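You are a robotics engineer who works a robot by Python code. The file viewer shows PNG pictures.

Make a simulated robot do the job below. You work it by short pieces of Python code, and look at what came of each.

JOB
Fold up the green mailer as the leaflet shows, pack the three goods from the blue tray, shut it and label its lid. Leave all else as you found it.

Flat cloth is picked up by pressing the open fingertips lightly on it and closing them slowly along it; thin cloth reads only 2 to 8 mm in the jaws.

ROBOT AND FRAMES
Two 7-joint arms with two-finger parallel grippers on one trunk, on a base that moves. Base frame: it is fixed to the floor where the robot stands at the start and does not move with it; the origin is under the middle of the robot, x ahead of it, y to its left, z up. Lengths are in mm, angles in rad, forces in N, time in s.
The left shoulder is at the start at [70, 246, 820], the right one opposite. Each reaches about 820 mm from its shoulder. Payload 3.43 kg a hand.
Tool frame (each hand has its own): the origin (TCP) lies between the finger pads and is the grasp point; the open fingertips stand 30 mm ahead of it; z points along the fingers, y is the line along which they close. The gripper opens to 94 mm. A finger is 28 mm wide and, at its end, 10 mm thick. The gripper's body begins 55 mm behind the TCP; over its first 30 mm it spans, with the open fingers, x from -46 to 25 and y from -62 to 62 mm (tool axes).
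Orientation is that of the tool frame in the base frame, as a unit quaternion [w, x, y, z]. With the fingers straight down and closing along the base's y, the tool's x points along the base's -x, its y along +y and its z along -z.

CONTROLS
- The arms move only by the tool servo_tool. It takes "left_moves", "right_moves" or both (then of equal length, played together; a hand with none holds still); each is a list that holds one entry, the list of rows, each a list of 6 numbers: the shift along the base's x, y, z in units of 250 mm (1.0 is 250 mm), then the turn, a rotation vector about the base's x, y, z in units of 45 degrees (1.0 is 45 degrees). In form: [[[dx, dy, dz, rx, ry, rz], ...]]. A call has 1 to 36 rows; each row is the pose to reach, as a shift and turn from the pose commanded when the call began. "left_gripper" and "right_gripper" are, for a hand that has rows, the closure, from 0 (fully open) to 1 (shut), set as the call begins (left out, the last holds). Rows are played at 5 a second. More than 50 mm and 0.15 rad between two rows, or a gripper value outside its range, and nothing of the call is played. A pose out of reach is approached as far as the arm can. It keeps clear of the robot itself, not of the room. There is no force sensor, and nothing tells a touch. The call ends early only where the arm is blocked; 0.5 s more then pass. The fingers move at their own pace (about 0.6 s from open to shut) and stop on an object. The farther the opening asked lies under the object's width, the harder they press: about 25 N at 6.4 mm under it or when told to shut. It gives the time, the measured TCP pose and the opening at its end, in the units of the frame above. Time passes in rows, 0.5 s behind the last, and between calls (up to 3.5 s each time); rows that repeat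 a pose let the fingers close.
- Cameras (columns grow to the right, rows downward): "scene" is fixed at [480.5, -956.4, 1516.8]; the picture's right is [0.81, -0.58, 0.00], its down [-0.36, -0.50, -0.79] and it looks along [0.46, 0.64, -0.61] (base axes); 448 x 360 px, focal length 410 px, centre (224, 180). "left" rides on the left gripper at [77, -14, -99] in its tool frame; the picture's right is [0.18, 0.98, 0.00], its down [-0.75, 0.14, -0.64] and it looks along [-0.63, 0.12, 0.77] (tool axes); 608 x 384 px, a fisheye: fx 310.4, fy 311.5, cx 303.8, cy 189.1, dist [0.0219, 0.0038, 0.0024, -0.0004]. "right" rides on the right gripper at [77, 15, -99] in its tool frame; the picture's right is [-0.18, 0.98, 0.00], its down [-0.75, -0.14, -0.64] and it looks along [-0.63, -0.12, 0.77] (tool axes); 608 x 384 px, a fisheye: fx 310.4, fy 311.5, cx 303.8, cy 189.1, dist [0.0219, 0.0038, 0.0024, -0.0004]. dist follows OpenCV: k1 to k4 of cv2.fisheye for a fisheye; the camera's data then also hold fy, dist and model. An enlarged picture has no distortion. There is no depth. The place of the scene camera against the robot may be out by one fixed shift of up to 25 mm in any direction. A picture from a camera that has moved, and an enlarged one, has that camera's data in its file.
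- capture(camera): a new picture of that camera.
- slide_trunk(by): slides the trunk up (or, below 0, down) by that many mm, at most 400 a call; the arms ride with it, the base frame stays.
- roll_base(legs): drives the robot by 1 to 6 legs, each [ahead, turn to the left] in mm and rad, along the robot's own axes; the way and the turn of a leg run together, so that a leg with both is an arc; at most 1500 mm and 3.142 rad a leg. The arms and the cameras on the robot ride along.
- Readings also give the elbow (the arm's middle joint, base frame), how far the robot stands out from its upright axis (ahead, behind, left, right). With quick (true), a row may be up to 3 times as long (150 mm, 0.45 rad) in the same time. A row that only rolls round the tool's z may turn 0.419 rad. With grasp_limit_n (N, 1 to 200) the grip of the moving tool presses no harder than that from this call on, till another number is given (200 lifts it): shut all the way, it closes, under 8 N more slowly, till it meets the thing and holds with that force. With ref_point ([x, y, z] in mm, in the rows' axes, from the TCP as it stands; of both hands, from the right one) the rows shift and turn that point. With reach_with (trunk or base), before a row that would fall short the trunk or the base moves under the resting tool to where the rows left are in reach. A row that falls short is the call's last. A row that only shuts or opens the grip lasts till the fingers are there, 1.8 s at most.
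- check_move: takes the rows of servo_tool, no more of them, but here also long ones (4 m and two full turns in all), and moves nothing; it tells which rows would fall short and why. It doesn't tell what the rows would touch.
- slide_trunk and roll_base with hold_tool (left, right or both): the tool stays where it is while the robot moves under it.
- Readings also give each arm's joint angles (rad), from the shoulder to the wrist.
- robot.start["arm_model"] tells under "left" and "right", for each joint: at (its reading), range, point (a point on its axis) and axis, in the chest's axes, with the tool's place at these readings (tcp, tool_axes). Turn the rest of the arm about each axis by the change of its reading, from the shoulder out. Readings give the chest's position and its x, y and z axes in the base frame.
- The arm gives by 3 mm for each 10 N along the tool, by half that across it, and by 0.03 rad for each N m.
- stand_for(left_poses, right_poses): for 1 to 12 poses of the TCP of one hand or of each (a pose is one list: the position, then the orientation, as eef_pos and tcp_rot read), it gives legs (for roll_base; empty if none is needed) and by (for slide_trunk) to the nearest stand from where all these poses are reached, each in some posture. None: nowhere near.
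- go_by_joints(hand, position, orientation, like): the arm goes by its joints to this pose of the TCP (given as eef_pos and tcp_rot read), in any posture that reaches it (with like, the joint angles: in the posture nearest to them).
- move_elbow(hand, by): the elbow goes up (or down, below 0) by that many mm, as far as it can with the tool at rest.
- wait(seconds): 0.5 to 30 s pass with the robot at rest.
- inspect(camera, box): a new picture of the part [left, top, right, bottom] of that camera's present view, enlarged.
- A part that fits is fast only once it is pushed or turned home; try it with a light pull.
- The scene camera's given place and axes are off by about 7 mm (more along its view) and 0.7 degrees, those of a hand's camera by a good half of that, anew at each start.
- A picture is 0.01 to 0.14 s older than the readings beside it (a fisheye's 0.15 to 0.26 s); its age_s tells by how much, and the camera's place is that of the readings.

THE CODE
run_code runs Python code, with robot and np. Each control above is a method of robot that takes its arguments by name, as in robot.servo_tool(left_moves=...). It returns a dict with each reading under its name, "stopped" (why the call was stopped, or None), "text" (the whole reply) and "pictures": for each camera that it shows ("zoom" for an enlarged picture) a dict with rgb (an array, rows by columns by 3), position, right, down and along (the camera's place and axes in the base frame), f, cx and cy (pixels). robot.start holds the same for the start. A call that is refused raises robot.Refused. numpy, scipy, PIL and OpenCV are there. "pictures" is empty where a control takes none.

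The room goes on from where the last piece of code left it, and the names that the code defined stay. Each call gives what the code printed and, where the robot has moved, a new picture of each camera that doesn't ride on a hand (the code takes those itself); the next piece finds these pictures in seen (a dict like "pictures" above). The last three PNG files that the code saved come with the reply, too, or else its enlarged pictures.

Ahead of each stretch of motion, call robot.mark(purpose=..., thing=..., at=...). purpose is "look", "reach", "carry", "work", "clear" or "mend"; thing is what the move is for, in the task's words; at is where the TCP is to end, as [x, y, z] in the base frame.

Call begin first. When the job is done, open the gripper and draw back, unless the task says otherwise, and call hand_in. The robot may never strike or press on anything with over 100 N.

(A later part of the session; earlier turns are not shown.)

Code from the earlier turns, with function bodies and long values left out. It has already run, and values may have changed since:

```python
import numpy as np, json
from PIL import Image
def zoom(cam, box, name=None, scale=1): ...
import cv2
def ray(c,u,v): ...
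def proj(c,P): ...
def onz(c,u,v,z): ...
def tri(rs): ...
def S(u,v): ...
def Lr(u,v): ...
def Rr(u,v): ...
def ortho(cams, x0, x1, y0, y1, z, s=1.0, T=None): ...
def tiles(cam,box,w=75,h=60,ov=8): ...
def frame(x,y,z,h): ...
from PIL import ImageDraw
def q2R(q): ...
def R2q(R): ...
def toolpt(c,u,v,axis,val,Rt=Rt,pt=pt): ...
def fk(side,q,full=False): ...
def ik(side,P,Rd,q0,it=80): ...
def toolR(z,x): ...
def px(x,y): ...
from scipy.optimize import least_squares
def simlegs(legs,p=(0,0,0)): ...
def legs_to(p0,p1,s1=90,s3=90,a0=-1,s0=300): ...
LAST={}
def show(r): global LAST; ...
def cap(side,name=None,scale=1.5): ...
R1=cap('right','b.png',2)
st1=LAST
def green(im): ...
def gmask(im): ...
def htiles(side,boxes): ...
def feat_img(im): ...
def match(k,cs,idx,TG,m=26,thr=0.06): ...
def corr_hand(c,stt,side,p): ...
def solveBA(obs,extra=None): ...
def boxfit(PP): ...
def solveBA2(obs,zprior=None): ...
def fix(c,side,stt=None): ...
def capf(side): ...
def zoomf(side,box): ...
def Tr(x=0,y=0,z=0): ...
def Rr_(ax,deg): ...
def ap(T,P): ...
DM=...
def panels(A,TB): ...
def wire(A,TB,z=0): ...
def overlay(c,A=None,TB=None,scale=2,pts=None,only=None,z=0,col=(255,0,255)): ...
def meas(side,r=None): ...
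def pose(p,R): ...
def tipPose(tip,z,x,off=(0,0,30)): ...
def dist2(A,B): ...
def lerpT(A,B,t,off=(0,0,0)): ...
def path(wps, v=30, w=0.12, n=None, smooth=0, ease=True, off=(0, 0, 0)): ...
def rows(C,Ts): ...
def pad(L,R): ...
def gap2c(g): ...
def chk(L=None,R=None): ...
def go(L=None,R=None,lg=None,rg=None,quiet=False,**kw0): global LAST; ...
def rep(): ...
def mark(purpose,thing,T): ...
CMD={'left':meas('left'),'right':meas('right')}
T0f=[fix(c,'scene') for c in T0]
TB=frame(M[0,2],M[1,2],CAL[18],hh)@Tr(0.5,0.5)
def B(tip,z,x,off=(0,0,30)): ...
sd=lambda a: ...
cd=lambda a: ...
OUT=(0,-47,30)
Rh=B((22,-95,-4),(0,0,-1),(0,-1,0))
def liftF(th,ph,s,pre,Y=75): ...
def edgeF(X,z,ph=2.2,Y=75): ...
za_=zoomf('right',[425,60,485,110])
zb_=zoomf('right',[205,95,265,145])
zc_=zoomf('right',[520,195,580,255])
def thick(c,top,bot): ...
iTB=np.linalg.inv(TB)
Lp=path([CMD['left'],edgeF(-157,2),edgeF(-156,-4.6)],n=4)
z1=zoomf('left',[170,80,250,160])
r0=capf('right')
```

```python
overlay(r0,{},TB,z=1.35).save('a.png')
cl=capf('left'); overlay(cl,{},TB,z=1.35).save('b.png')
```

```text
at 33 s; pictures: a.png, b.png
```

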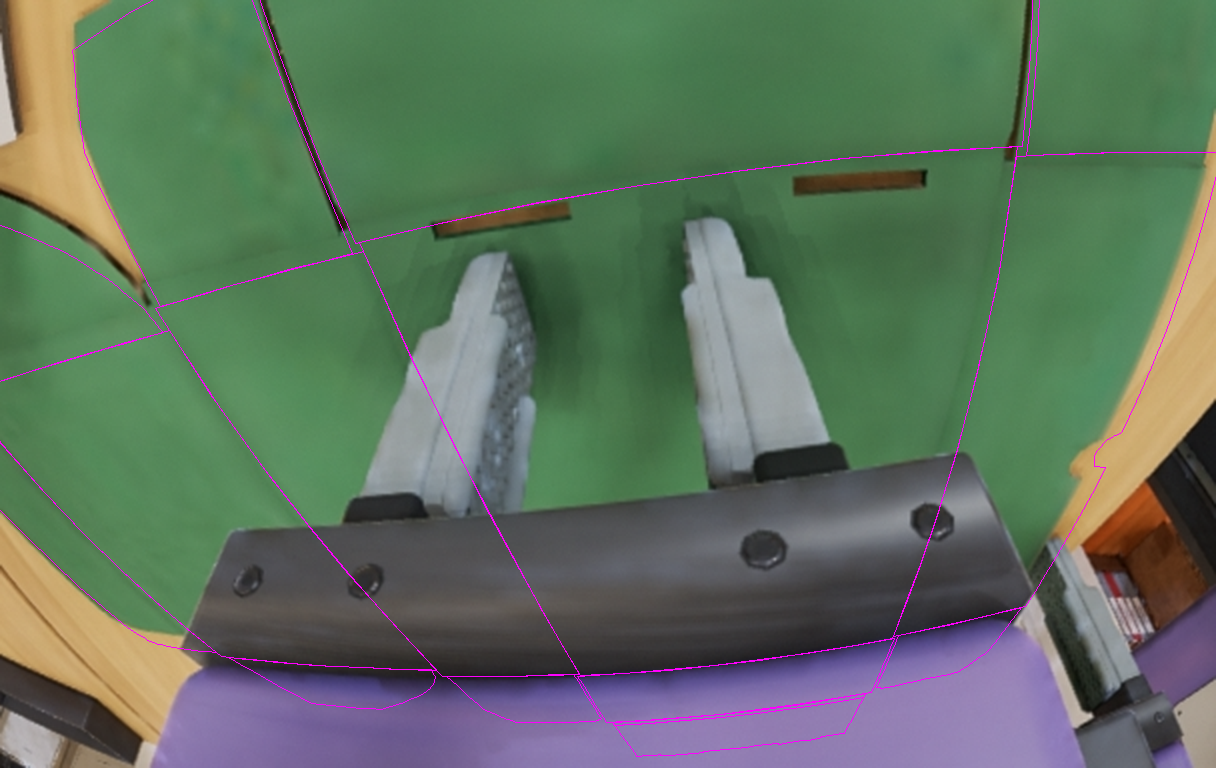

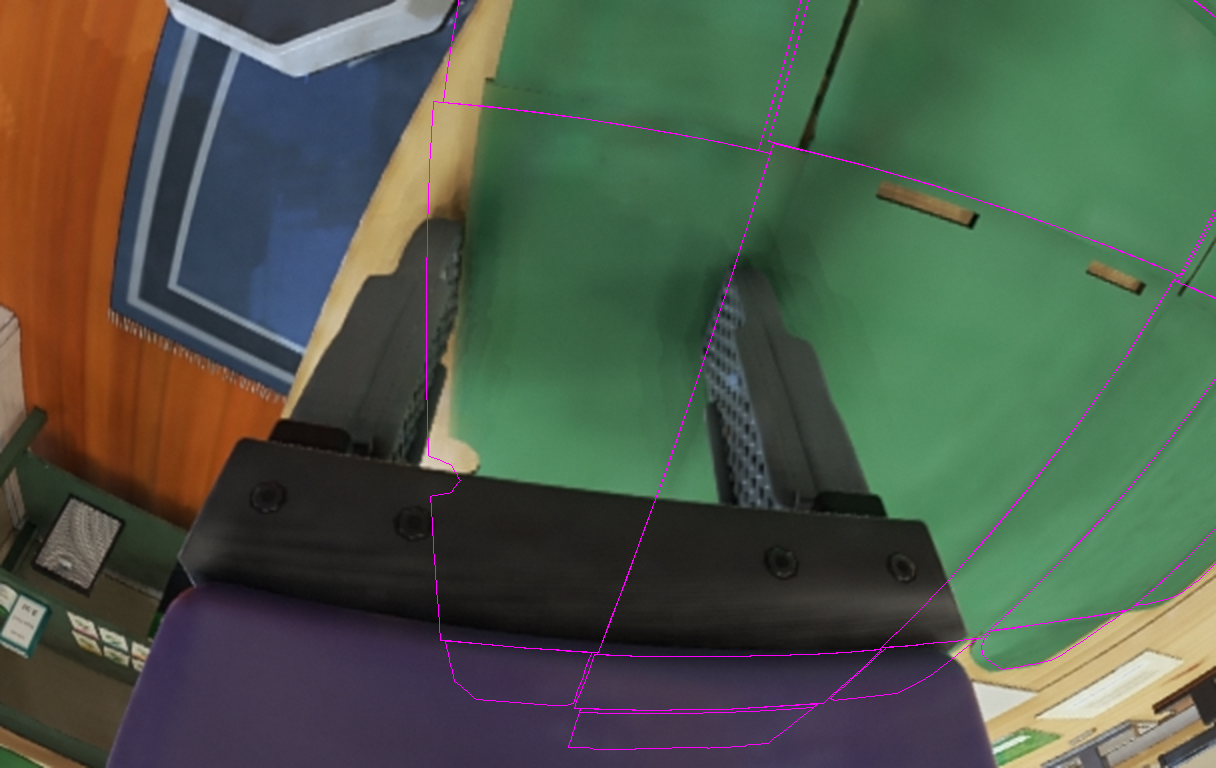

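```python
def fitbox(items,A,TB,free=(),pose_free=True,sc=2,verbose=True):
    # items: (cam,(u,v),panel,(x,y,z) in the panel's frame)
    def build(v):
        T=TB@frame(v[0],v[1],0,v[2]/200); A2=dict(A)
        for k,a in zip(free,v[3:]): A2[k]=A.get(k,0)+a
        return T,A2
    def res(v):
        T,A2=build(v); P=panels(A2,T); r=[]
        for c,uv,pn,x in items:
            o,d=ray(c,uv[0]/sc,uv[1]/sc); r+=list(np.cross(ap(P[pn][0],x)-o,d))
        return np.r_[r,v[:3]*(0.001 if pose_free else 100),v[3:]*0.001]
    s=least_squares(res,np.zeros(3+len(free))); T,A2=build(s.x)
    if verbose: print('shift',s.x[:2],'turn deg',np.degrees(s.x[2]/200),{k:round(A2[k],1) for k in free},'res',np.linalg.norm(s.fun[:3*len(items)].reshape(-1,3),axis=1))
    return T,A2
h=1.35
TB,_=fitbox([(cl,(882,183),'base',(-57.2,117.6,h)),(cl,(979,215),'base',(-24.8,117.6,h)),(cl,(1092,261),'base',(24.8,117.6,h)),(cl,(1146,282),'base',(57.2,117.6,h)),(r0,(927,170),'base',(-57.2,-117.6,h)),(r0,(431,224),'base',(57.2,-117.6,h))],{},TB); iTB=np.linalg.inv(TB)
print(fitbox([(cl,(486,79),'F',(74.7,-118.2,h))],{},TB,free=['F'],pose_free=False)[1])
OUT2=(0,-32.5,30)
print(ap(iTB@meas('left'),OUT2),ap(iTB@CMD['left'],OUT2), ap(iTB@meas('left'),(0,32.5,30)))
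```

```text
shift [ 5.16 -1.61] turn deg -1.4390683792928465 {} res [0.33 0.42 0.88 0.87 1.57 0.42]
shift [-0.  0.] turn deg -2.9872997796724572e-06 {'F': np.float64(-11.4)} res [0.47]
{'F': np.float64(-11.411991628632663)}
[-153.12   73.36   -3.74] [-148.54   72.9    -3.34] [-88.17  74.52  -1.42]
at 33 s; pictures: none, as the robot has not moved
```

```python
def liftF(th,ph,s,pre,Y=73,half=32.5):
    E=np.array([-78.7-(74.7-pre)*cd(th)-1.35*sd(th),Y,-1.35+(74.7-pre)*sd(th)-1.35*cd(th)])
    u=np.array([-sd(ph),0,cd(ph)])
    return B(E-s*u,-u,(0,1,0),(0,-half,30))
Lp=[liftF(th,ph,s,4.9) for th,ph,s in [(2,3,0.5),(6,7,0.7),(11,12,1.0),(16,17,1.3),(21,21,1.6),(24,24,2)]]
mark('work','front wall of the green mailer',Lp[-1])
go(Lp); print(ap(iTB@meas('left'),OUT2))
cl=capf('left'); cr=capf('right')
overlay(cl,{'F':24},TB).save('a.png'); overlay(cr,{'F':24},TB).save('b.png')
```

```text
left tip(box) [-113.14   72.77   37.  ] err [-0.64 -0.16 -0.21] deg [-0.18 -0.01  0.05] gap 60.6 q [ 2.8   0.02  0.92  2.09 -0.6  -1.09  0.57]
  right tip(box) [ 18.68 -92.44   0.3 ] err [-0.59  0.52  6.74] deg [-0.05 -0.16 -0.31] gap 39.8 q [ 2.38 -0.22  0.22  1.26  0.37 -1.29 -1.32]
[-142.83   72.7    23.77]
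at 35 s; pictures: scene, a.png, b.png
```

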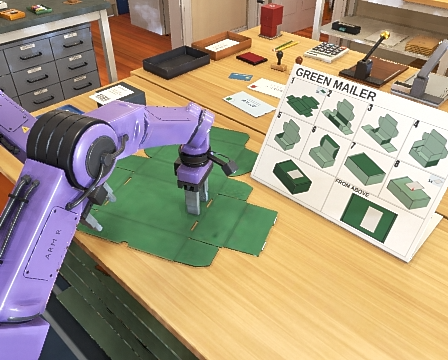

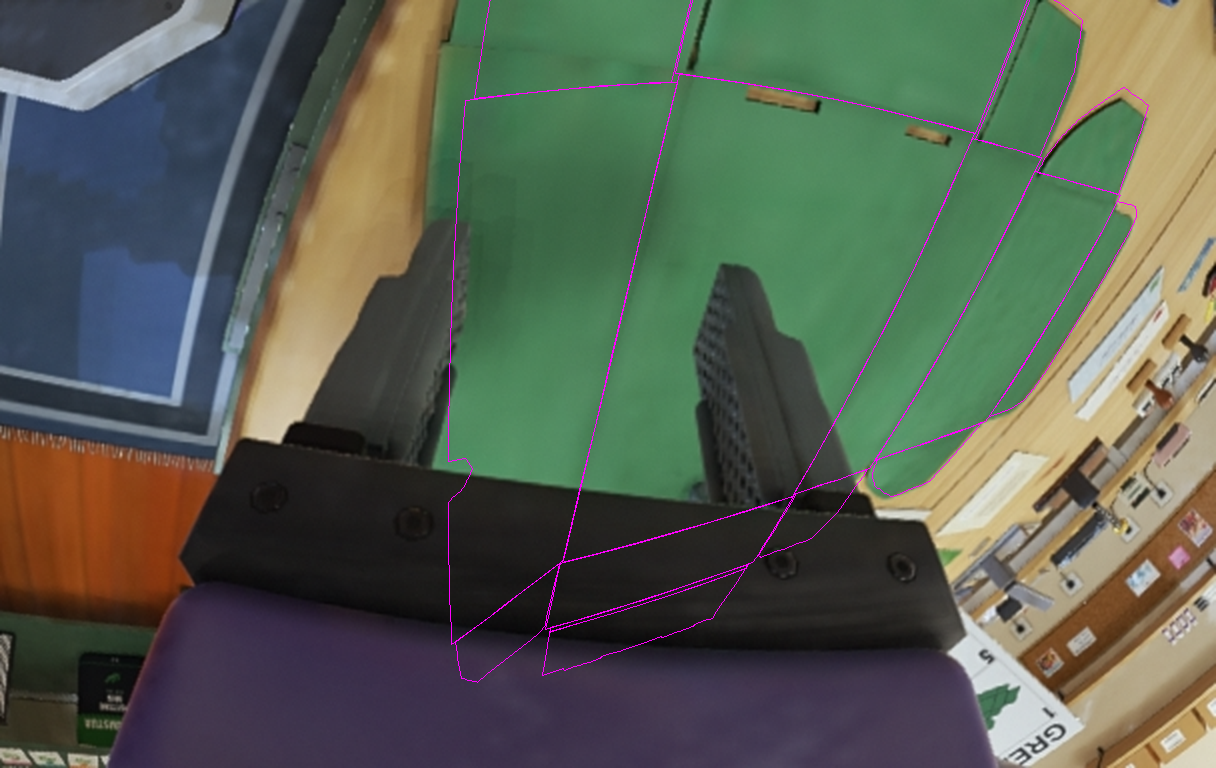

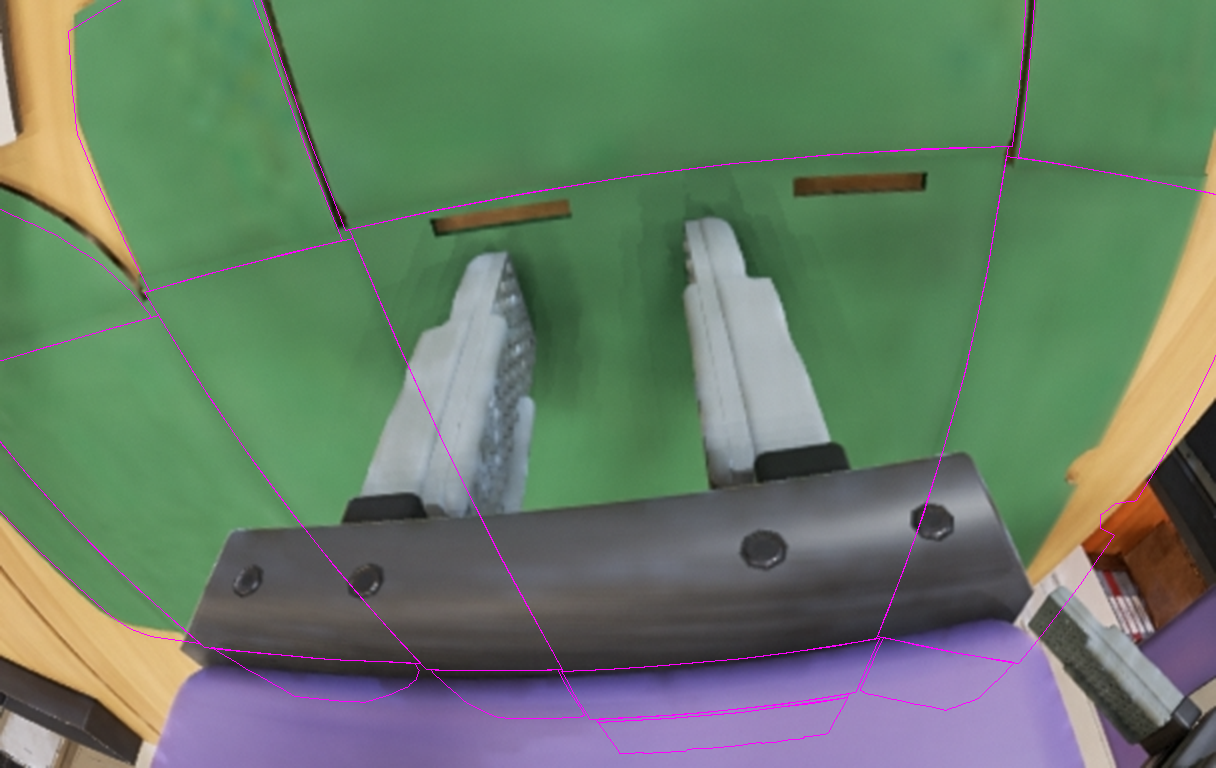

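```python
a=zoomf('right',[510,50,608,148]); b=zoomf('right',[500,195,580,275])
Image.fromarray(np.hstack([np.array(overlay(z,{},TB,z=1.35,scale=1)) for z in (a,b)])).save('a.png')
Image.fromarray(np.hstack([np.array(Image.fromarray(z['rgb'][40:300,470:608]).resize((552,1040),Image.LANCZOS)) for z in (r0,cr)])).save('b.png')
sz=zoomf('scene',[110,200,230,296]); overlay(sz,{},TB,z=1.35).save('c.png')
```

```text
at 35 s; pictures: a.png, b.png, c.png
```

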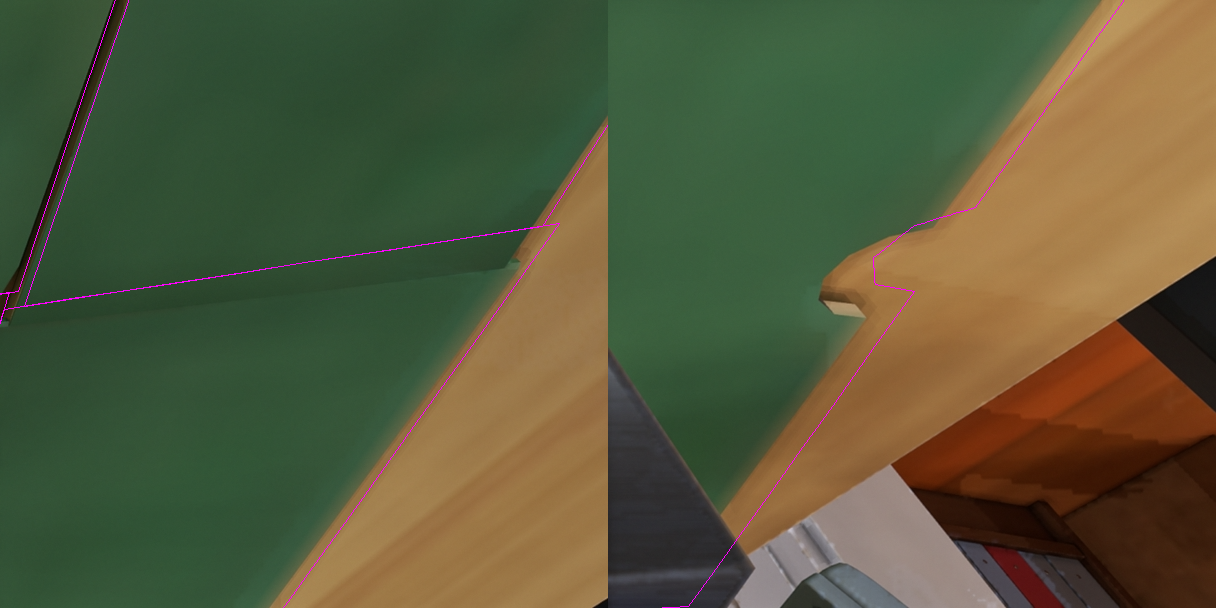

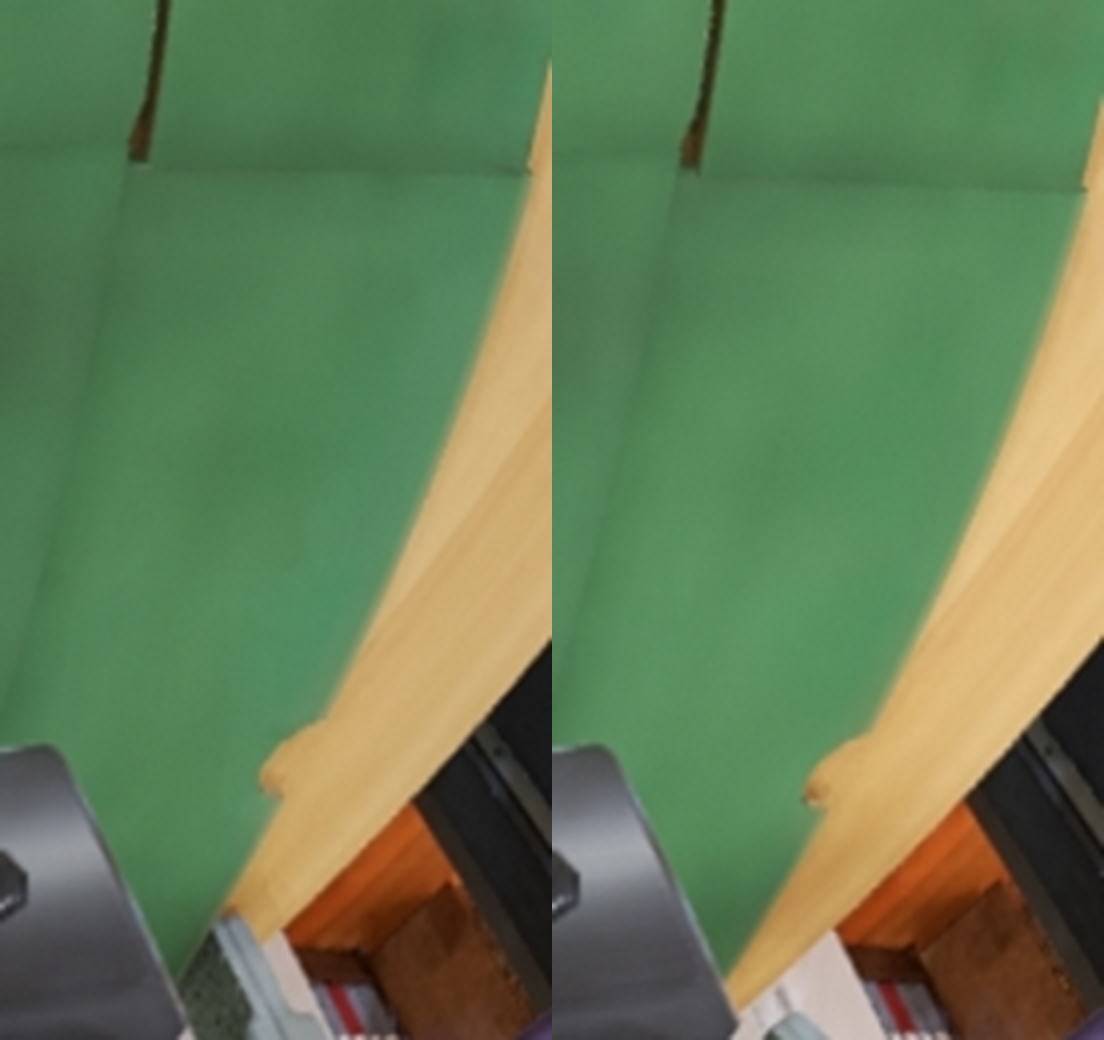

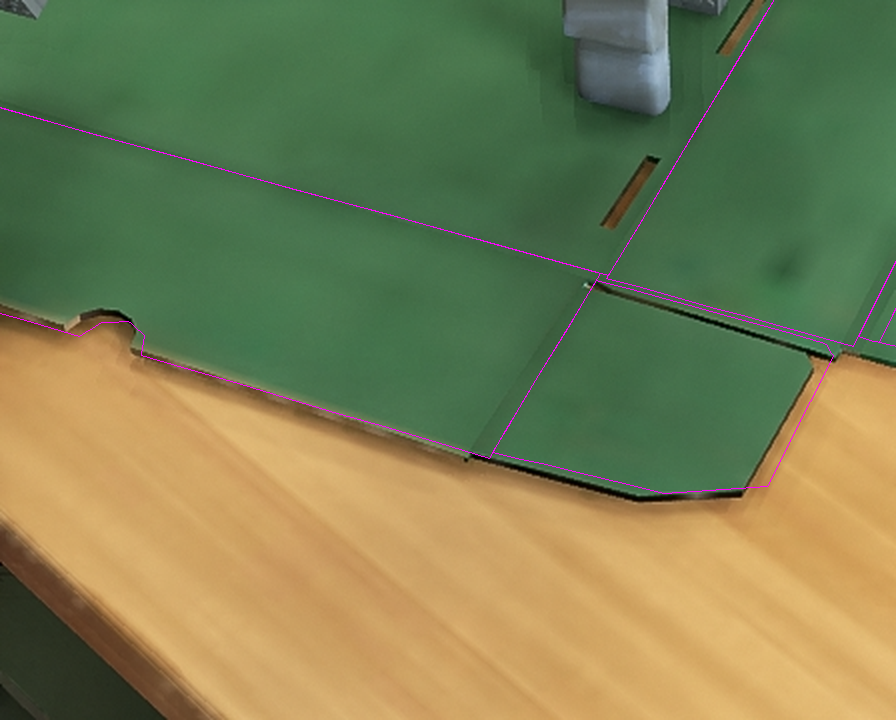

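```python
ZT=861.0
TW=frame(0,0,ZT,np.radians(11.7))
im=ortho(T0f,480,1130,-1000,300,0,1.0,TW); I=Image.fromarray(im); D=ImageDraw.Draw(I)
for x in range(500,1130,50):
    D.line([(0,1130-x),(12,1130-x)],fill=(255,255,255)); D.text((14,1130-x-5),str(x),fill=(255,255,255))
for y in range(-1000,301,100):
    D.line([(300-y,0),(300-y,12)],fill=(0,0,0)); D.text((300-y-8,14),str(y),fill=(0,0,0))
I.save('a.png')
iTW=np.linalg.inv(TW)
# table edge from the hand cameras
cl=capf('left'); cr=capf('right')
R1f=fix(R1,'right',st1)
for c,uv in [(R1f,(100,113)),(R1f,(335,2)),(cr,(1216,300))]: print(ap(iTW,onz(c,uv[0]/2,uv[1]/2,ZT)))
im2=ortho([cl],500,760,-560,-200,0,2.0,TW); im3=ortho([cr],500,760,-560,-200,0,2.0,TW)
Image.fromarray(np.hstack([im2,im3])).save('b.png')
```

```text
[  541.94 -1094.22     0.  ]
[ 542.54 -933.21    0.  ]
[ 603.62 -541.04    0.  ]
at 35 s; pictures: a.png, b.png
```

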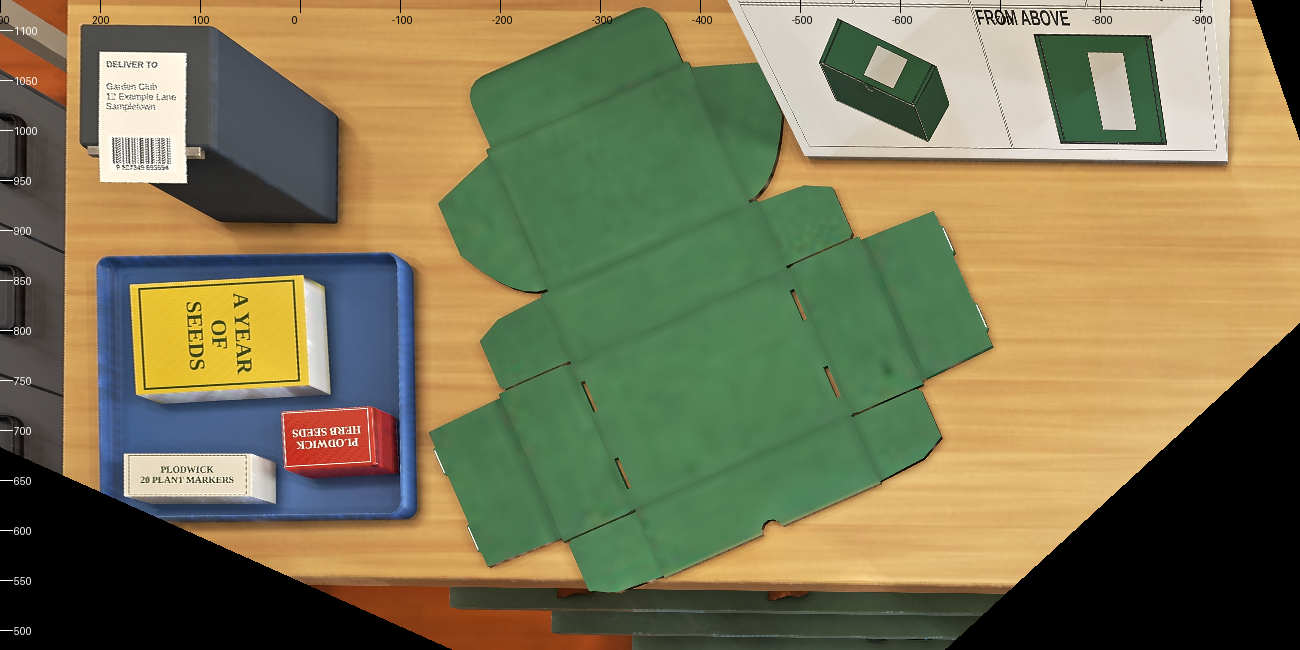

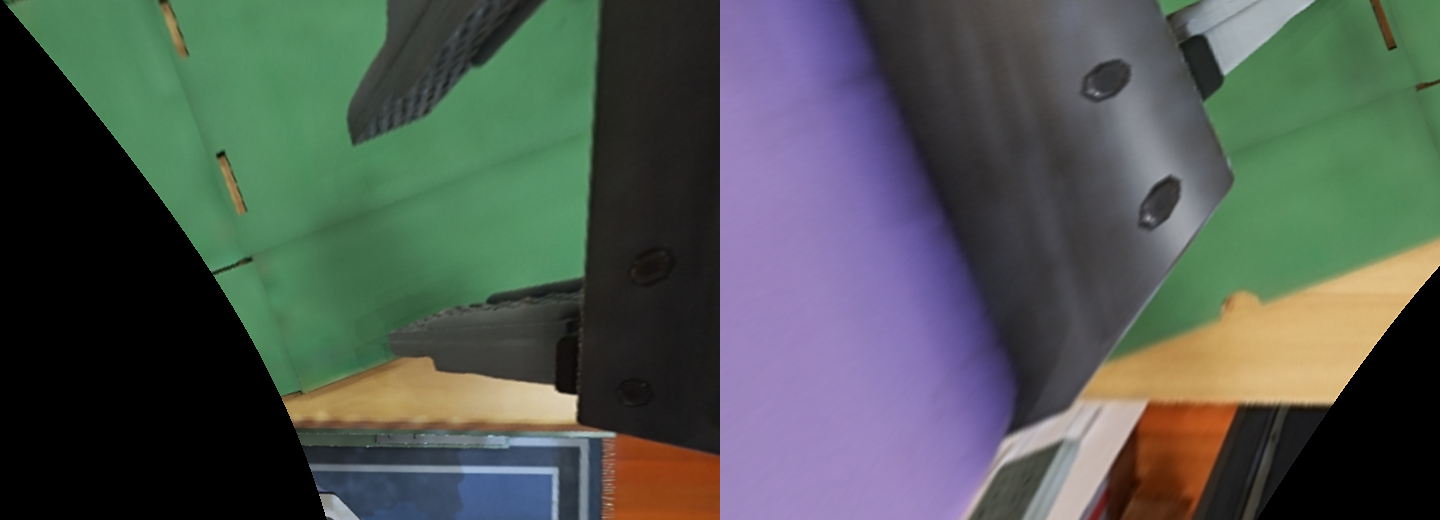

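```python
TW=TW@frame(549,-450,0,np.radians(-0.65)); iTW=np.linalg.inv(TW)
from scipy.ndimage import map_coordinates
def autofit(cams,A,TB,free=(),only=None,iters=4,rng=6,zs=1.35,pose_free=True,verbose=True):
    A=dict(A); gs=[cv2.GaussianBlur(green(c['rgb']),(0,0),0.6) for c in cams]
    for it in range(iters):
        P=panels(A,TB); S_=[]
        for ci,(c,g) in enumerate(zip(cams,gs)):
            H,W=g.shape
            for k,(T,poly) in P.items():
                if only and k not in only: continue
                poly=np.array(poly,float); cen=poly.mean(0)
                face=zs*np.sign((c['position']-T[:3,3])@T[:3,2])
                for i in range(len(poly)):
                    a,b=poly[i],poly[(i+1)%len(poly)]; Ln=np.linalg.norm(b-a)
                    if Ln<18: continue
                    nrm=np.array([b[1]-a[1],a[0]-b[0]])/Ln
                    if nrm@((a+b)/2-cen)<0: nrm=-nrm
                    for t in np.arange(5,Ln-4,8):
                        p=a+(b-a)*t/Ln; X=np.r_[p,face]
                        if (ap(T,X)-c['position'])@c['along']<10: continue
                        ss=np.arange(-rng,rng+.01,0.25); uv=proj(c,ap(T,[np.r_[p+nrm*s,face] for s in ss]))
                        if uv.min()<2 or uv[:,0].max()>W-3 or uv[:,1].max()>H-3: continue
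                        if np.linalg.norm(uv[-1]-uv[0])<3: continue
                        pr=map_coordinates(g,[uv[:,1]-.5,uv[:,0]-.5],order=1)
                        if pr[:4].mean()<0.12 or pr[-4:].mean()>-0.04: continue
                        j=np.argmax(pr<(pr[:4].mean()+pr[-4:].mean())/2)
                        S_.append((ci,k,X,nrm,uv[j]))
        def build(v):
            T=TB@frame(v[0],v[1],0,v[2]/200); A2=dict(A)
            for k,a in zip(free,v[3:]): A2[k]=A.get(k,0)+a
            return T,A2
        RS=[ray(cams[ci],*uv) for ci,k,X,nrm,uv in S_]
        def res(v):
            T,A2=build(v); P=panels(A2,T); r=[]
            for (ci,k,X,nrm,uv),(o,d) in zip(S_,RS):
                Tp=P[k][0]; e=Tp[:3,:3]@[-nrm[1],nrm[0],0]; m=np.cross(e,d); m/=np.linalg.norm(m)
                r.append((ap(Tp,X)-o)@m)
            return np.r_[r,v[:3]*(0.01 if pose_free else 100),v[3:]*0.01]
        s=least_squares(res,np.zeros(3+len(free)),loss='cauchy',f_scale=1.0); TB,A=build(s.x)
    if verbose:
        Q=iTW@TB; print('n',len(S_),'med res',round(np.median(np.abs(s.fun[:len(S_)])),2),'box in W',Q[:2,3],round(np.degrees(np.arctan2(Q[1,0],Q[0,0])),2),{k:round(float(A[k]),1) for k in free})
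    return TB,A
sz=zoomf('scene',[110,110,290,280])
for cs in ([cl],[cr],[sz],[cl,cr,sz]): T_,_=autofit(cs,{},TB,rng=8)
TB=T_; iTB=np.linalg.inv(TB); rep()
```

```text
n 25 med res 0.62 box in W [204.68  38.71] 23.58 {}
n 26 med res 0.35 box in W [202.12  47.47] 18.94 {}
n 109 med res 0.42 box in W [197.64  43.62] 20.77 {}
n 157 med res 0.51 box in W [197.88  43.76] 20.77 {}
  left tip(box) [-117.36   66.92   37.  ] err [-0.63 -0.18 -0.21] deg [-0.18 -0.02  0.05] gap 60.6 q [ 2.8   0.02  0.92  2.09 -0.6  -1.09  0.57]
  right tip(box) [ 20.52 -93.26   0.3 ] err [-0.6   0.5   6.74] deg [-0.04 -0.16 -0.31] gap 39.8 q [ 2.38 -0.22  0.22  1.26  0.37 -1.29 -1.32]
at 35 s; pictures: 122_zoom.png
```

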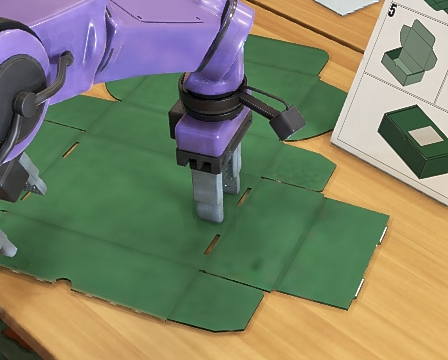

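```python
Lh=B((40,165,-5),(0,0,-1),(0,1,0))
Lp=path([CMD['left'],Tr(z=28)@Lh,Lh],v=25,smooth=12)
def slide(TBa,TBb,n):
    Ts=path([TBa,TBb],n=n); return [T@np.linalg.inv(TBa) for T in Ts]
TBm=TW@frame(95,30,2.7,np.radians(15)); TBe=TW@frame(30,22,2.7,np.radians(4))
Ds=slide(TB,TBm,9); De=[T@Ds[-1] for T in slide(TBm,TBe,8)]
chk(Lp+[D@Lh for D in Ds+De],[CMD['right']]*len(Lp)+[D@CMD['right'] for D in Ds+De])
mark('reach','green mailer: left wing',Lh)
go(Lp)
Rh=CMD['right']
mark('carry','green mailer blank to the bench edge',Ds[-1]@Lh)
go([D@Lh for D in Ds],[D@Rh for D in Ds])
cl=capf('left'); cr=capf('right'); sz=zoomf('scene',[60,130,290,330])
overlay(cr,{},TBm,z=1.35).save('a.png'); overlay(sz,{},TBm,z=1.35).save('b.png')
```

```text
check: every row is in reach
STOPPED time_s: 37.5
left_eef_pos: [762.8, -87.7, 898.3]
left_tcp_rot: [0.0, 0.485, 0.875, 0.001]
left_finger_gap: 60.6
left_joint angles: [2.4, 0.483, 0.695, 1.731, -0.475, -1.37, -0.056]
left_elbow: [487.2, 62.4, 1196.8]
right_eef_pos: [882.6, -316.4, 896.9]
right_tcp_rot: [-0.001, 0.888, -0.46, 0.0]
right_finger_gap: 39.9
right_joint angles: [2.389, -0.213, 0.222, 1.257, 0.368, -1.306, -1.319]
right_elbow: [608.1, -467.6, 1204.6]
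left joints allow a turn about the tool's z of: [4.014, -3.665]
trunk travel left (down, up): [-598.0, 242.0]
robot x, y, heading: [297.7, -346.3, 0.196]
stands out: [641.0, 272.0, 442.0, 311.0]
chest position: [295.4, -347.4, 1024.1]
chest axes: [[0.981, 0.1943, -0.0003], [-0.1943, 0.981, 0.0002], [0.0003, -0.0001, 1.0]]
stopped in row 11 (left hand): the arm was blocked; the commanded pose is now the measured one
Traceback (most recent call last):
  File "code36", line 10, in <module>
    go(Lp)
    ~~^^^^
RuntimeError: stopped: stopped in row 11 (left hand): the arm was blocked; the commanded pose is now the measured one
at 38 s; pictures: scene
```

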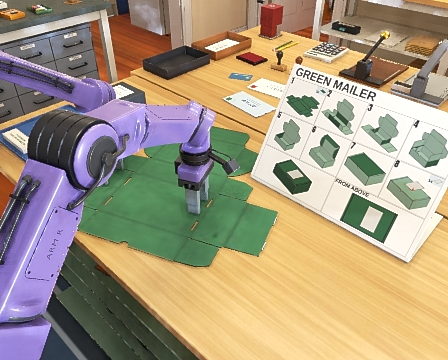

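```python
print(len(Lp))
CMD={'left':meas('left'),'right':meas('right')}; rep()
Lh=B((40,169,-4.5),(0,0,-1),(0,1,0))
Rh=CMD['right'].copy(); Rh[2,3]=TB[2,3]+30-4.5
mark('reach','green mailer: press on wing and base',Lh)
go(path([CMD['left'],Lh],n=3,ease=False),path([CMD['right'],Rh],n=3,ease=False))
mark('carry','green mailer blank to the bench edge',Ds[-1]@Lh)
go([D@Lh for D in Ds],[D@Rh for D in Ds])
cl=capf('left'); cr=capf('right'); sz=zoomf('scene',[60,130,290,330])
overlay(cr,{},TBm,z=1.35).save('a.png'); overlay(sz,{},TBm,z=1.35).save('b.png')
```

```text
11
  left tip(box) [ 40.71 163.97   4.6 ] err [0. 0. 0.] deg [0. 0. 0.] gap 60.6 q [ 2.4   0.48  0.69  1.73 -0.47 -1.37 -0.06]
  right tip(box) [ 21.94 -93.53   3.2 ] err [0. 0. 0.] deg [0. 0. 0.] gap 39.9 q [ 2.39 -0.21  0.22  1.26  0.37 -1.31 -1.32]
  left tip(box) [ 40.41 167.32   0.1 ] err [ 0.35 -1.58  4.6 ] deg [-0.2  -0.11  0.29] gap 59.8 q [ 2.4   0.5   0.68  1.75 -0.49 -1.35 -0.06]
  right tip(box) [ 21.44 -93.54  -0.8 ] err [-0.58  0.01  3.7 ] deg [-0.04 -0.16 -0.  ] gap 40.0 q [ 2.38 -0.22  0.22  1.26  0.36 -1.29 -1.32]
  left tip(box) [-42.93 187.01  -2.3 ] err [ 1.32 -0.62  2.2 ] deg [-0.21 -0.1   0.1 ] gap 59.3 q [ 2.56  0.59  0.67  2.08 -0.56 -1.28  0.  ]
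  right tip(box) [-87.48 -70.64  -0.3 ] err [0.92 1.08 4.2 ] deg [-0.14 -0.46  0.02] gap 39.7 q [ 2.73 -0.15  0.31  1.83  0.28 -1.02 -1.28]
at 41 s; pictures: scene, a.png, b.png
```

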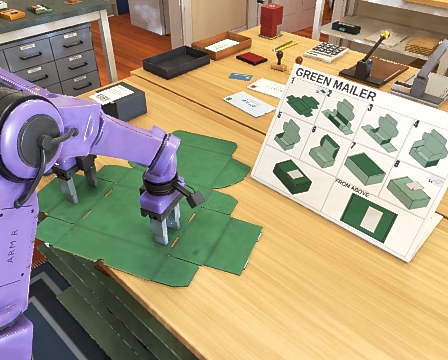

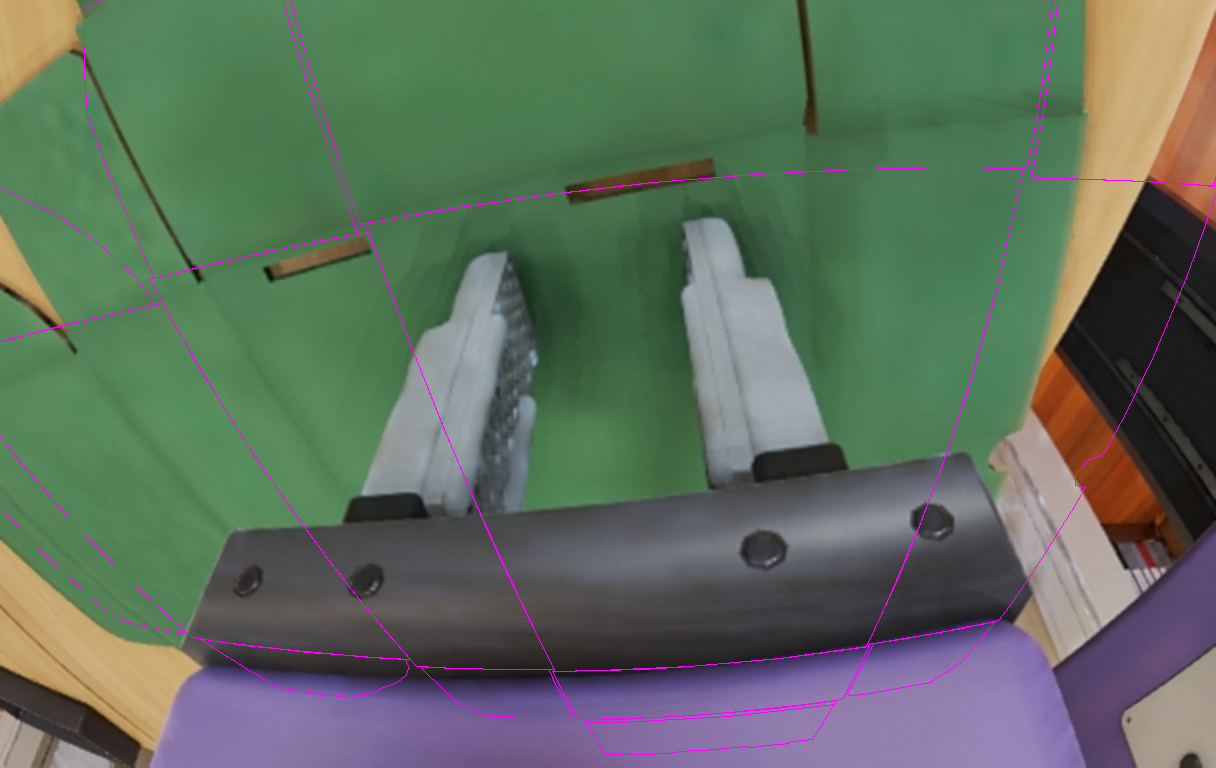

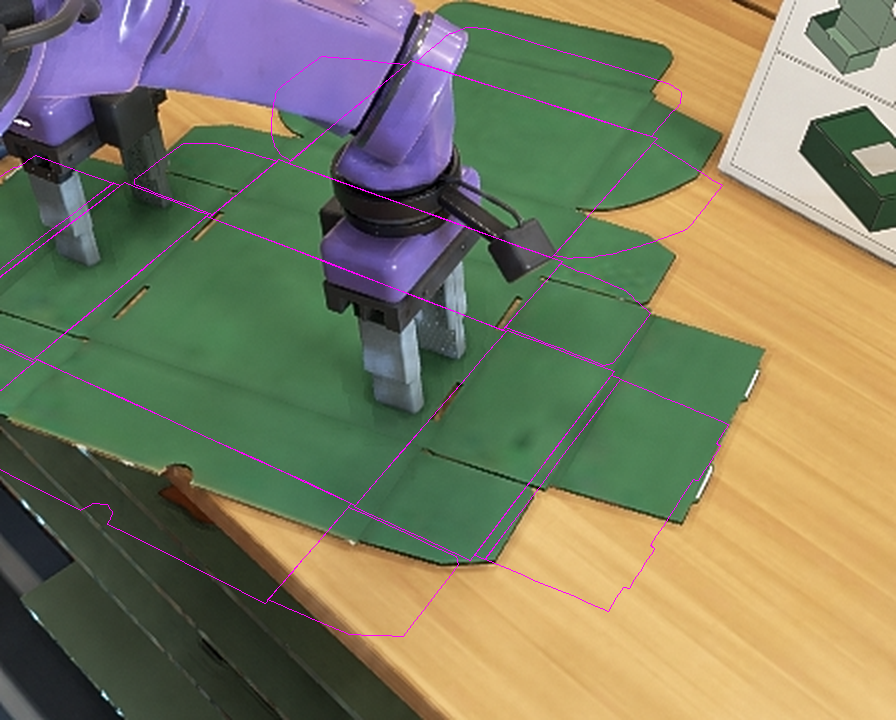

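```python
TB,_=autofit([sz],{},TW@frame(148,36,2.7,np.radians(20.5)),rng=10,iters=5)
TB,_=autofit([sz,cl,cr],{},TB,rng=5); iTB=np.linalg.inv(TB); rep()
def robT(r=None):
    r=r or LAST; T=np.eye(4); T[:3,:3]=np.array(r['chest axes']).T; T[:3,3]=r['chest position']; return T
print('robot in W',(iTW@robT())[:3,3])
def ikpath(side,Ts,C=None,q0=None,step=1,verbose=True):
    C=robT() if C is None else C; q=np.array(LAST[side+'_joint angles']) if q0 is None else q0; out=[]
    for T in Ts[::step]:
        X=np.linalg.inv(C)@T; q,ep,er,mg,sv,pts=ik(side,X[:3,3],X[:3,:3],q,it=40)
        out.append((ep,er,mg,sv))
        if verbose: print(side,q,'err',round(ep,1),round(er,2),'mg',round(mg,2),'sv',round(sv,2),'wrist',pts[5].round(),'elbow',pts[3].round())
    return q,np.array(out)
for back in (100,140,180):
    C=robT()@Tr(-back); print('back',back)
    ikpath('right',[CMD['right']],C)
    ikpath('left',[liftF(0,50,10,0,Y=95,half=30),liftF(45,40,14,0,Y=95,half=30),liftF(90,0,20,0,Y=95,half=30)],C)
overlay(cl,{},TB,z=1.35).save('a.png')
```

```text
n 127 med res 0.39 box in W [134.61  37.87] 20.71 {}
n 136 med res 0.65 box in W [134.87  38.82] 20.57 {}
  left tip(box) [ 17.15 169.35  -2.3 ] err [ 1.32 -0.61  2.2 ] deg [-0.21 -0.1   0.1 ] gap 59.3 q [ 2.56  0.59  0.67  2.08 -0.56 -1.28  0.  ]
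  right tip(box) [-26.5  -88.46  -0.3 ] err [0.92 1.09 4.2 ] deg [-0.14 -0.46  0.02] gap 39.7 q [ 2.73 -0.15  0.31  1.83  0.28 -1.02 -1.28]
robot in W [-331.48   46.52  163.6 ]
back 100
right [ 2.44 -0.01  0.4   1.42  0.05 -1.24 -1.08] err 0.0 0.0 mg 0.39 sv 0.33 wrist [ 571. -103.   54.] elbow [ 295. -232.  195.]
left [ 2.54  0.    1.09  2.27 -1.15 -1.59  1.36] err 0.0 0.0 mg 0.24 sv 0.45 wrist [257. -23.  -6.] elbow [262. 222. 225.]
left [ 2.4   0.3   1.21  2.18 -1.03 -1.74  1.1 ] err 0.0 0.0 mg 0.33 sv 0.47 wrist [307.  -4.  67.] elbow [286. 305. 196.]
left [ 2.15  0.47  1.25  1.7  -0.53 -1.77  0.46] err 0.0 0.0 mg 0.81 sv 0.41 wrist [486.  63. 112.] elbow [318. 352. 132.]
back 140
right [ 2.31 -0.04  0.39  1.19  0.1  -1.35 -1.09] err 0.0 0.0 mg 0.36 sv 0.28 wrist [ 611. -103.   54.] elbow [ 318. -222.  166.]
left [ 2.52  0.01  1.01  2.18 -1.22 -1.53  1.25] err 0.0 0.0 mg 0.33 sv 0.45 wrist [297. -23.  -6.] elbow [269. 225. 219.]
left [ 2.39  0.29  1.15  2.08 -1.1  -1.67  0.97] err 0.0 0.0 mg 0.44 sv 0.46 wrist [347.  -4.  67.] elbow [291. 303. 192.]
left [ 2.14  0.39  1.2   1.52 -0.51 -1.77  0.34] err 0.0 0.0 mg 0.79 sv 0.38 wrist [526.  63. 112.] elbow [326. 332. 132.]
back 180
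right [ 2.15 -0.09  0.37  0.89  0.17 -1.51 -1.09] err 0.0 0.0 mg 0.31 sv 0.21 wrist [ 651. -103.   54.] elbow [ 341. -210.  126.]
left [ 2.49  0.01  0.94  2.08 -1.28 -1.46  1.15] err 0.0 0.0 mg 0.41 sv 0.44 wrist [337. -23.  -6.] elbow [278. 226. 211.]
left [ 2.36  0.26  1.09  1.96 -1.14 -1.6   0.86] err 0.0 0.0 mg 0.56 sv 0.45 wrist [387.  -4.  67.] elbow [297. 296. 187.]
left [ 2.11  0.3   1.16  1.32 -0.47 -1.79  0.23] err 0.0 0.0 mg 0.7 sv 0.34 wrist [566.  63. 112.] elbow [336. 307. 127.]
at 41 s; pictures: a.png
```

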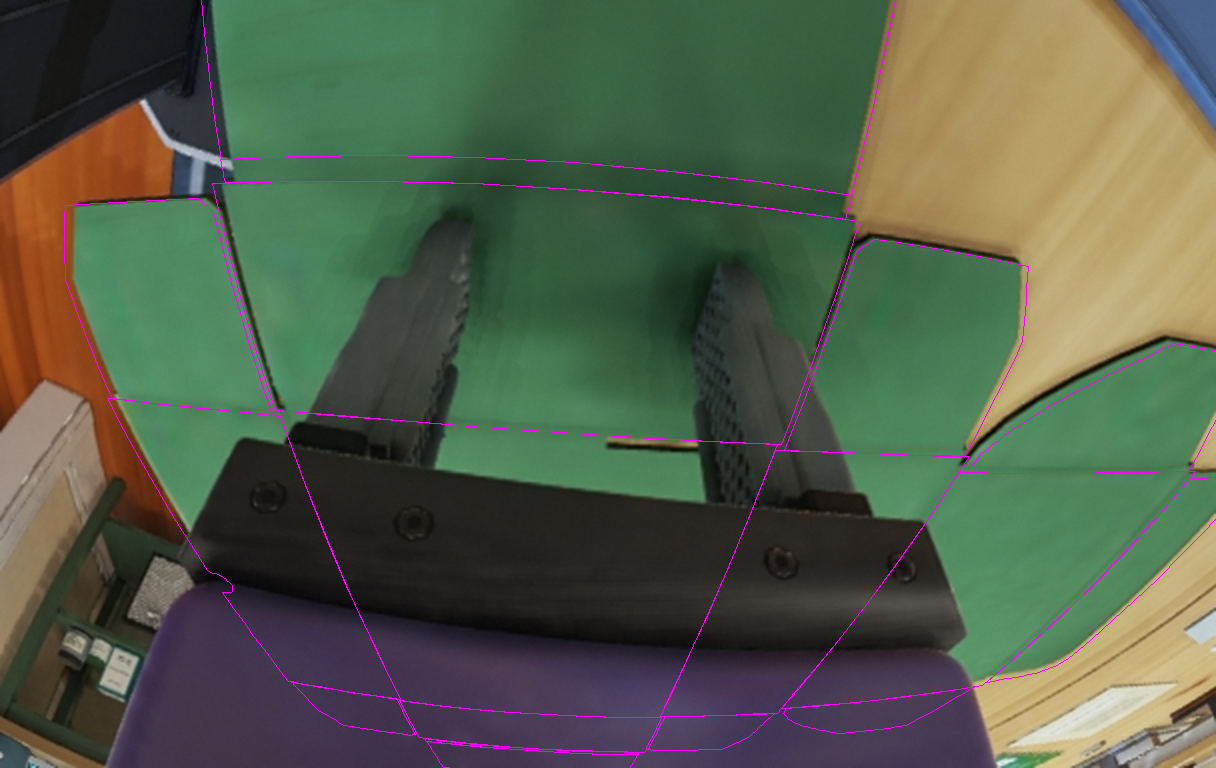

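```python
mark('reach','front wall of the green mailer, from below',liftF(0,50,10,0,Y=60,half=30))
go(path([CMD['left'],Tr(z=30)@CMD['left']],n=2),quiet=True)
r=robot.roll_base(legs=[[-140,0]],hold_tool='right'); show(r)
CMD['left']=meas('left'); rep()
print('robot in W',(iTW@robT())[:3,3])
cr=capf('right'); sz=zoomf('scene',[60,130,290,330])
TB,_=autofit([sz,cr],{},TB,rng=6); iTB=np.linalg.inv(TB)
overlay(sz,{},TB,z=1.35).save('a.png')
```

```text
t 44.9 stopped: None
  left [536.8, -138.8, 914.8] [0.002, 0.528, 0.849, 0.002] 60.2 [ 2.57  0.57  0.68  2.02 -0.48 -1.35 -0.03]
  right [771.0, -356.1, 892.8] [0.0, 0.864, -0.503, 0.0] 40.3 [ 2.2  -0.16  0.22  1.    0.33 -1.44 -1.19]
  left tip(box) [-118.26  221.47   21.1 ] err [0. 0. 0.] deg [0. 0. 0.] gap 60.2 q [ 2.57  0.57  0.68  2.02 -0.48 -1.35 -0.03]
  right tip(box) [-32.89 -86.3   -0.9 ] err [-5.18  3.2   3.6 ] deg [-0.05  0.1   0.12] gap 40.3 q [ 2.2  -0.16  0.22  1.    0.33 -1.44 -1.19]
robot in W [-490.74   46.44  159.8 ]
n 107 med res 0.41 box in W [132.39  38.4 ] 20.03 {}
at 45 s; pictures: scene, a.png
```

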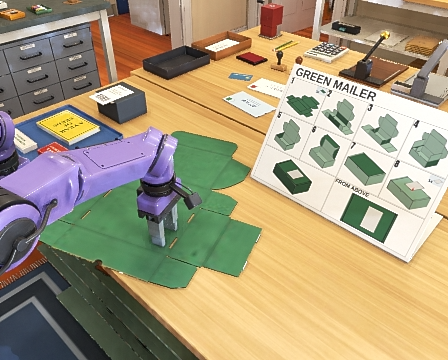

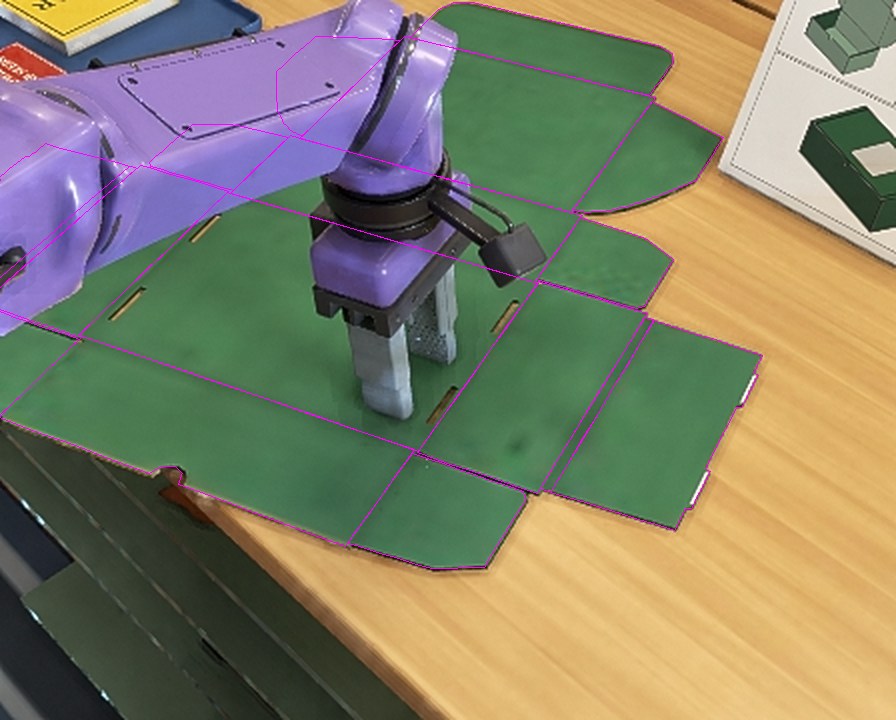

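```python
print(LAST['chest axes'])
CMD['right']=meas('right'); CMD['right'][2,3]-=3.6
def pushF(th,ph,r,Y,half):
    tip=np.array([-78.7-r*cd(th)-1.35*sd(th),Y,-1.35+r*sd(th)-1.35*cd(th)])
    return B(tip,(sd(ph),0,-cd(ph)),(0,1,0),(0,-half,30))
Yf=62; hf=15
P0=liftF(0,50,16,-26,Yf,hf)
Lp=path([CMD['left'],Tr(z=40)@P0,P0],v=25,smooth=14)
La=path([P0,liftF(0,50,16,-3,Yf,hf)],n=2)+[liftF(th,50,16,0,Yf,hf) for th in (2,8,15,23,31)]
Lb=[pushF(th,ph,r,Yf,hf) for th,ph,r in [(40,50,58.5),(49,45,58),(58,38,57),(66,30,55),(74,22,53),(81,14,51),(87,6,49),(90,1,48)]]
chk(Lp+La+Lb)
mark('reach','front wall of the green mailer, from below',P0)
go(Lp,lg=30,grasp_limit_n=200)
cl=capf('left'); overlay(cl,{},TB,z=1.35).save('a.png')
```

```text
[[0.9807, 0.1943, 0.02], [-0.1943, 0.9809, -0.0005], [-0.0197, -0.0034, 0.9998]]
check: every row is in reach
  left tip(box) [-155.31   60.87    1.74] err [ 2.25 -1.21  3.31] deg [ 0.36  0.19 -0.09] gap 30.5 q [ 2.55 -0.2   0.96  2.02 -1.17 -1.36  1.17]
  right tip(box) [-28.93 -88.63  -1.  ] err [ 0.68 -1.58  3.5 ] deg [ 0.   0.  -0.1] gap 40.0 q [ 2.21 -0.16  0.22  1.01  0.33 -1.43 -1.19]
at 48 s; pictures: scene, a.png
```

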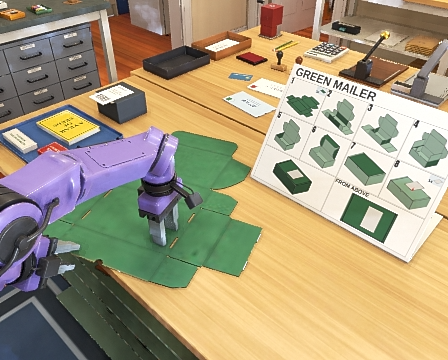

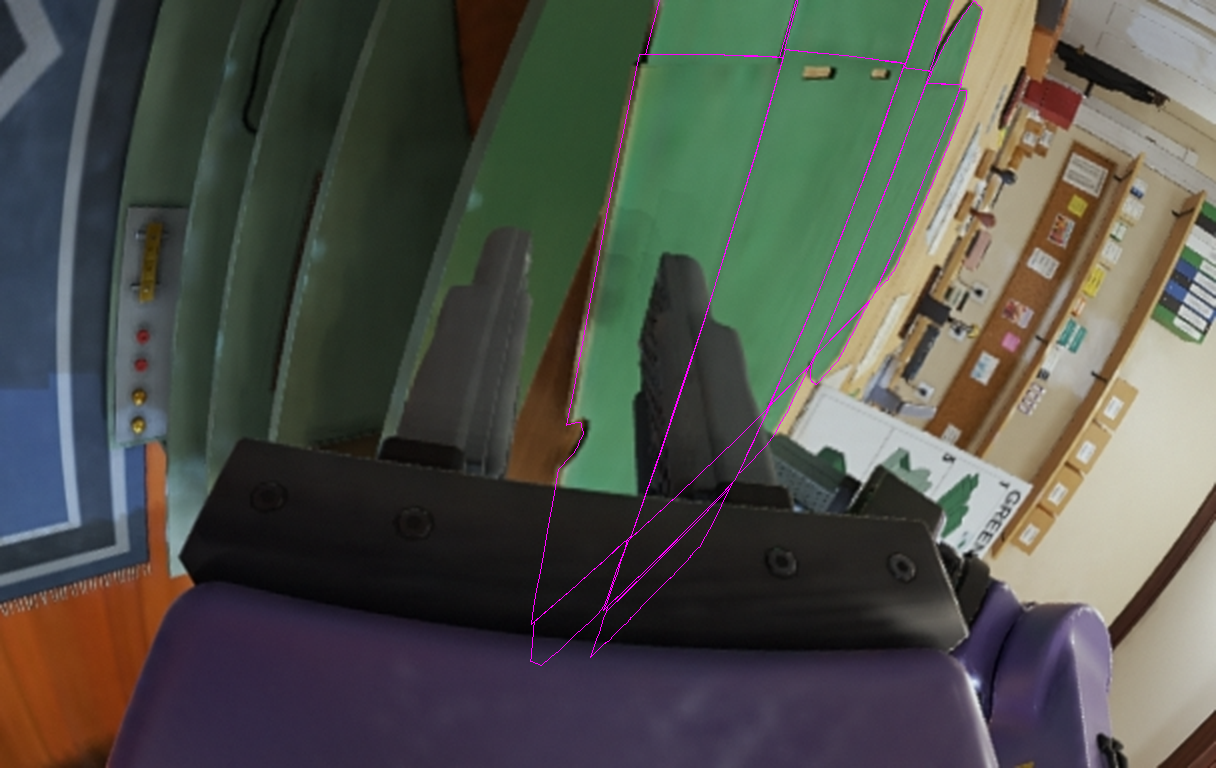

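```python
def sync(side,a=0.6): CMD[side]=lerpT(CMD[side],meas(side),a)
sync('left',0.8)
mark('work','fold the front wall up',Lb[-1])
go(La+Lb)
cl=capf('left'); cr=capf('right'); sz=zoomf('scene',[30,130,290,339])
overlay(cl,{'F':90},TB).save('a.png'); overlay(cr,{'F':90},TB).save('b.png'); overlay(sz,{'F':90},TB).save('c.png')
```

```text
left tip(box) [-68.14  62.17  48.3 ] err [-3.08  0.23  1.39] deg [-0.1   0.02 -0.31] gap 31.4 q [ 2.14  0.21  1.07  1.35 -0.43 -1.67  0.22]
  right tip(box) [-26.96 -88.68  -1.4 ] err [ 2.52 -1.63  3.1 ] deg [ 0.01 -0.26 -0.26] gap 39.6 q [ 2.21 -0.16  0.22  1.    0.33 -1.43 -1.19]
at 52 s; pictures: scene, a.png, b.png, c.png
```

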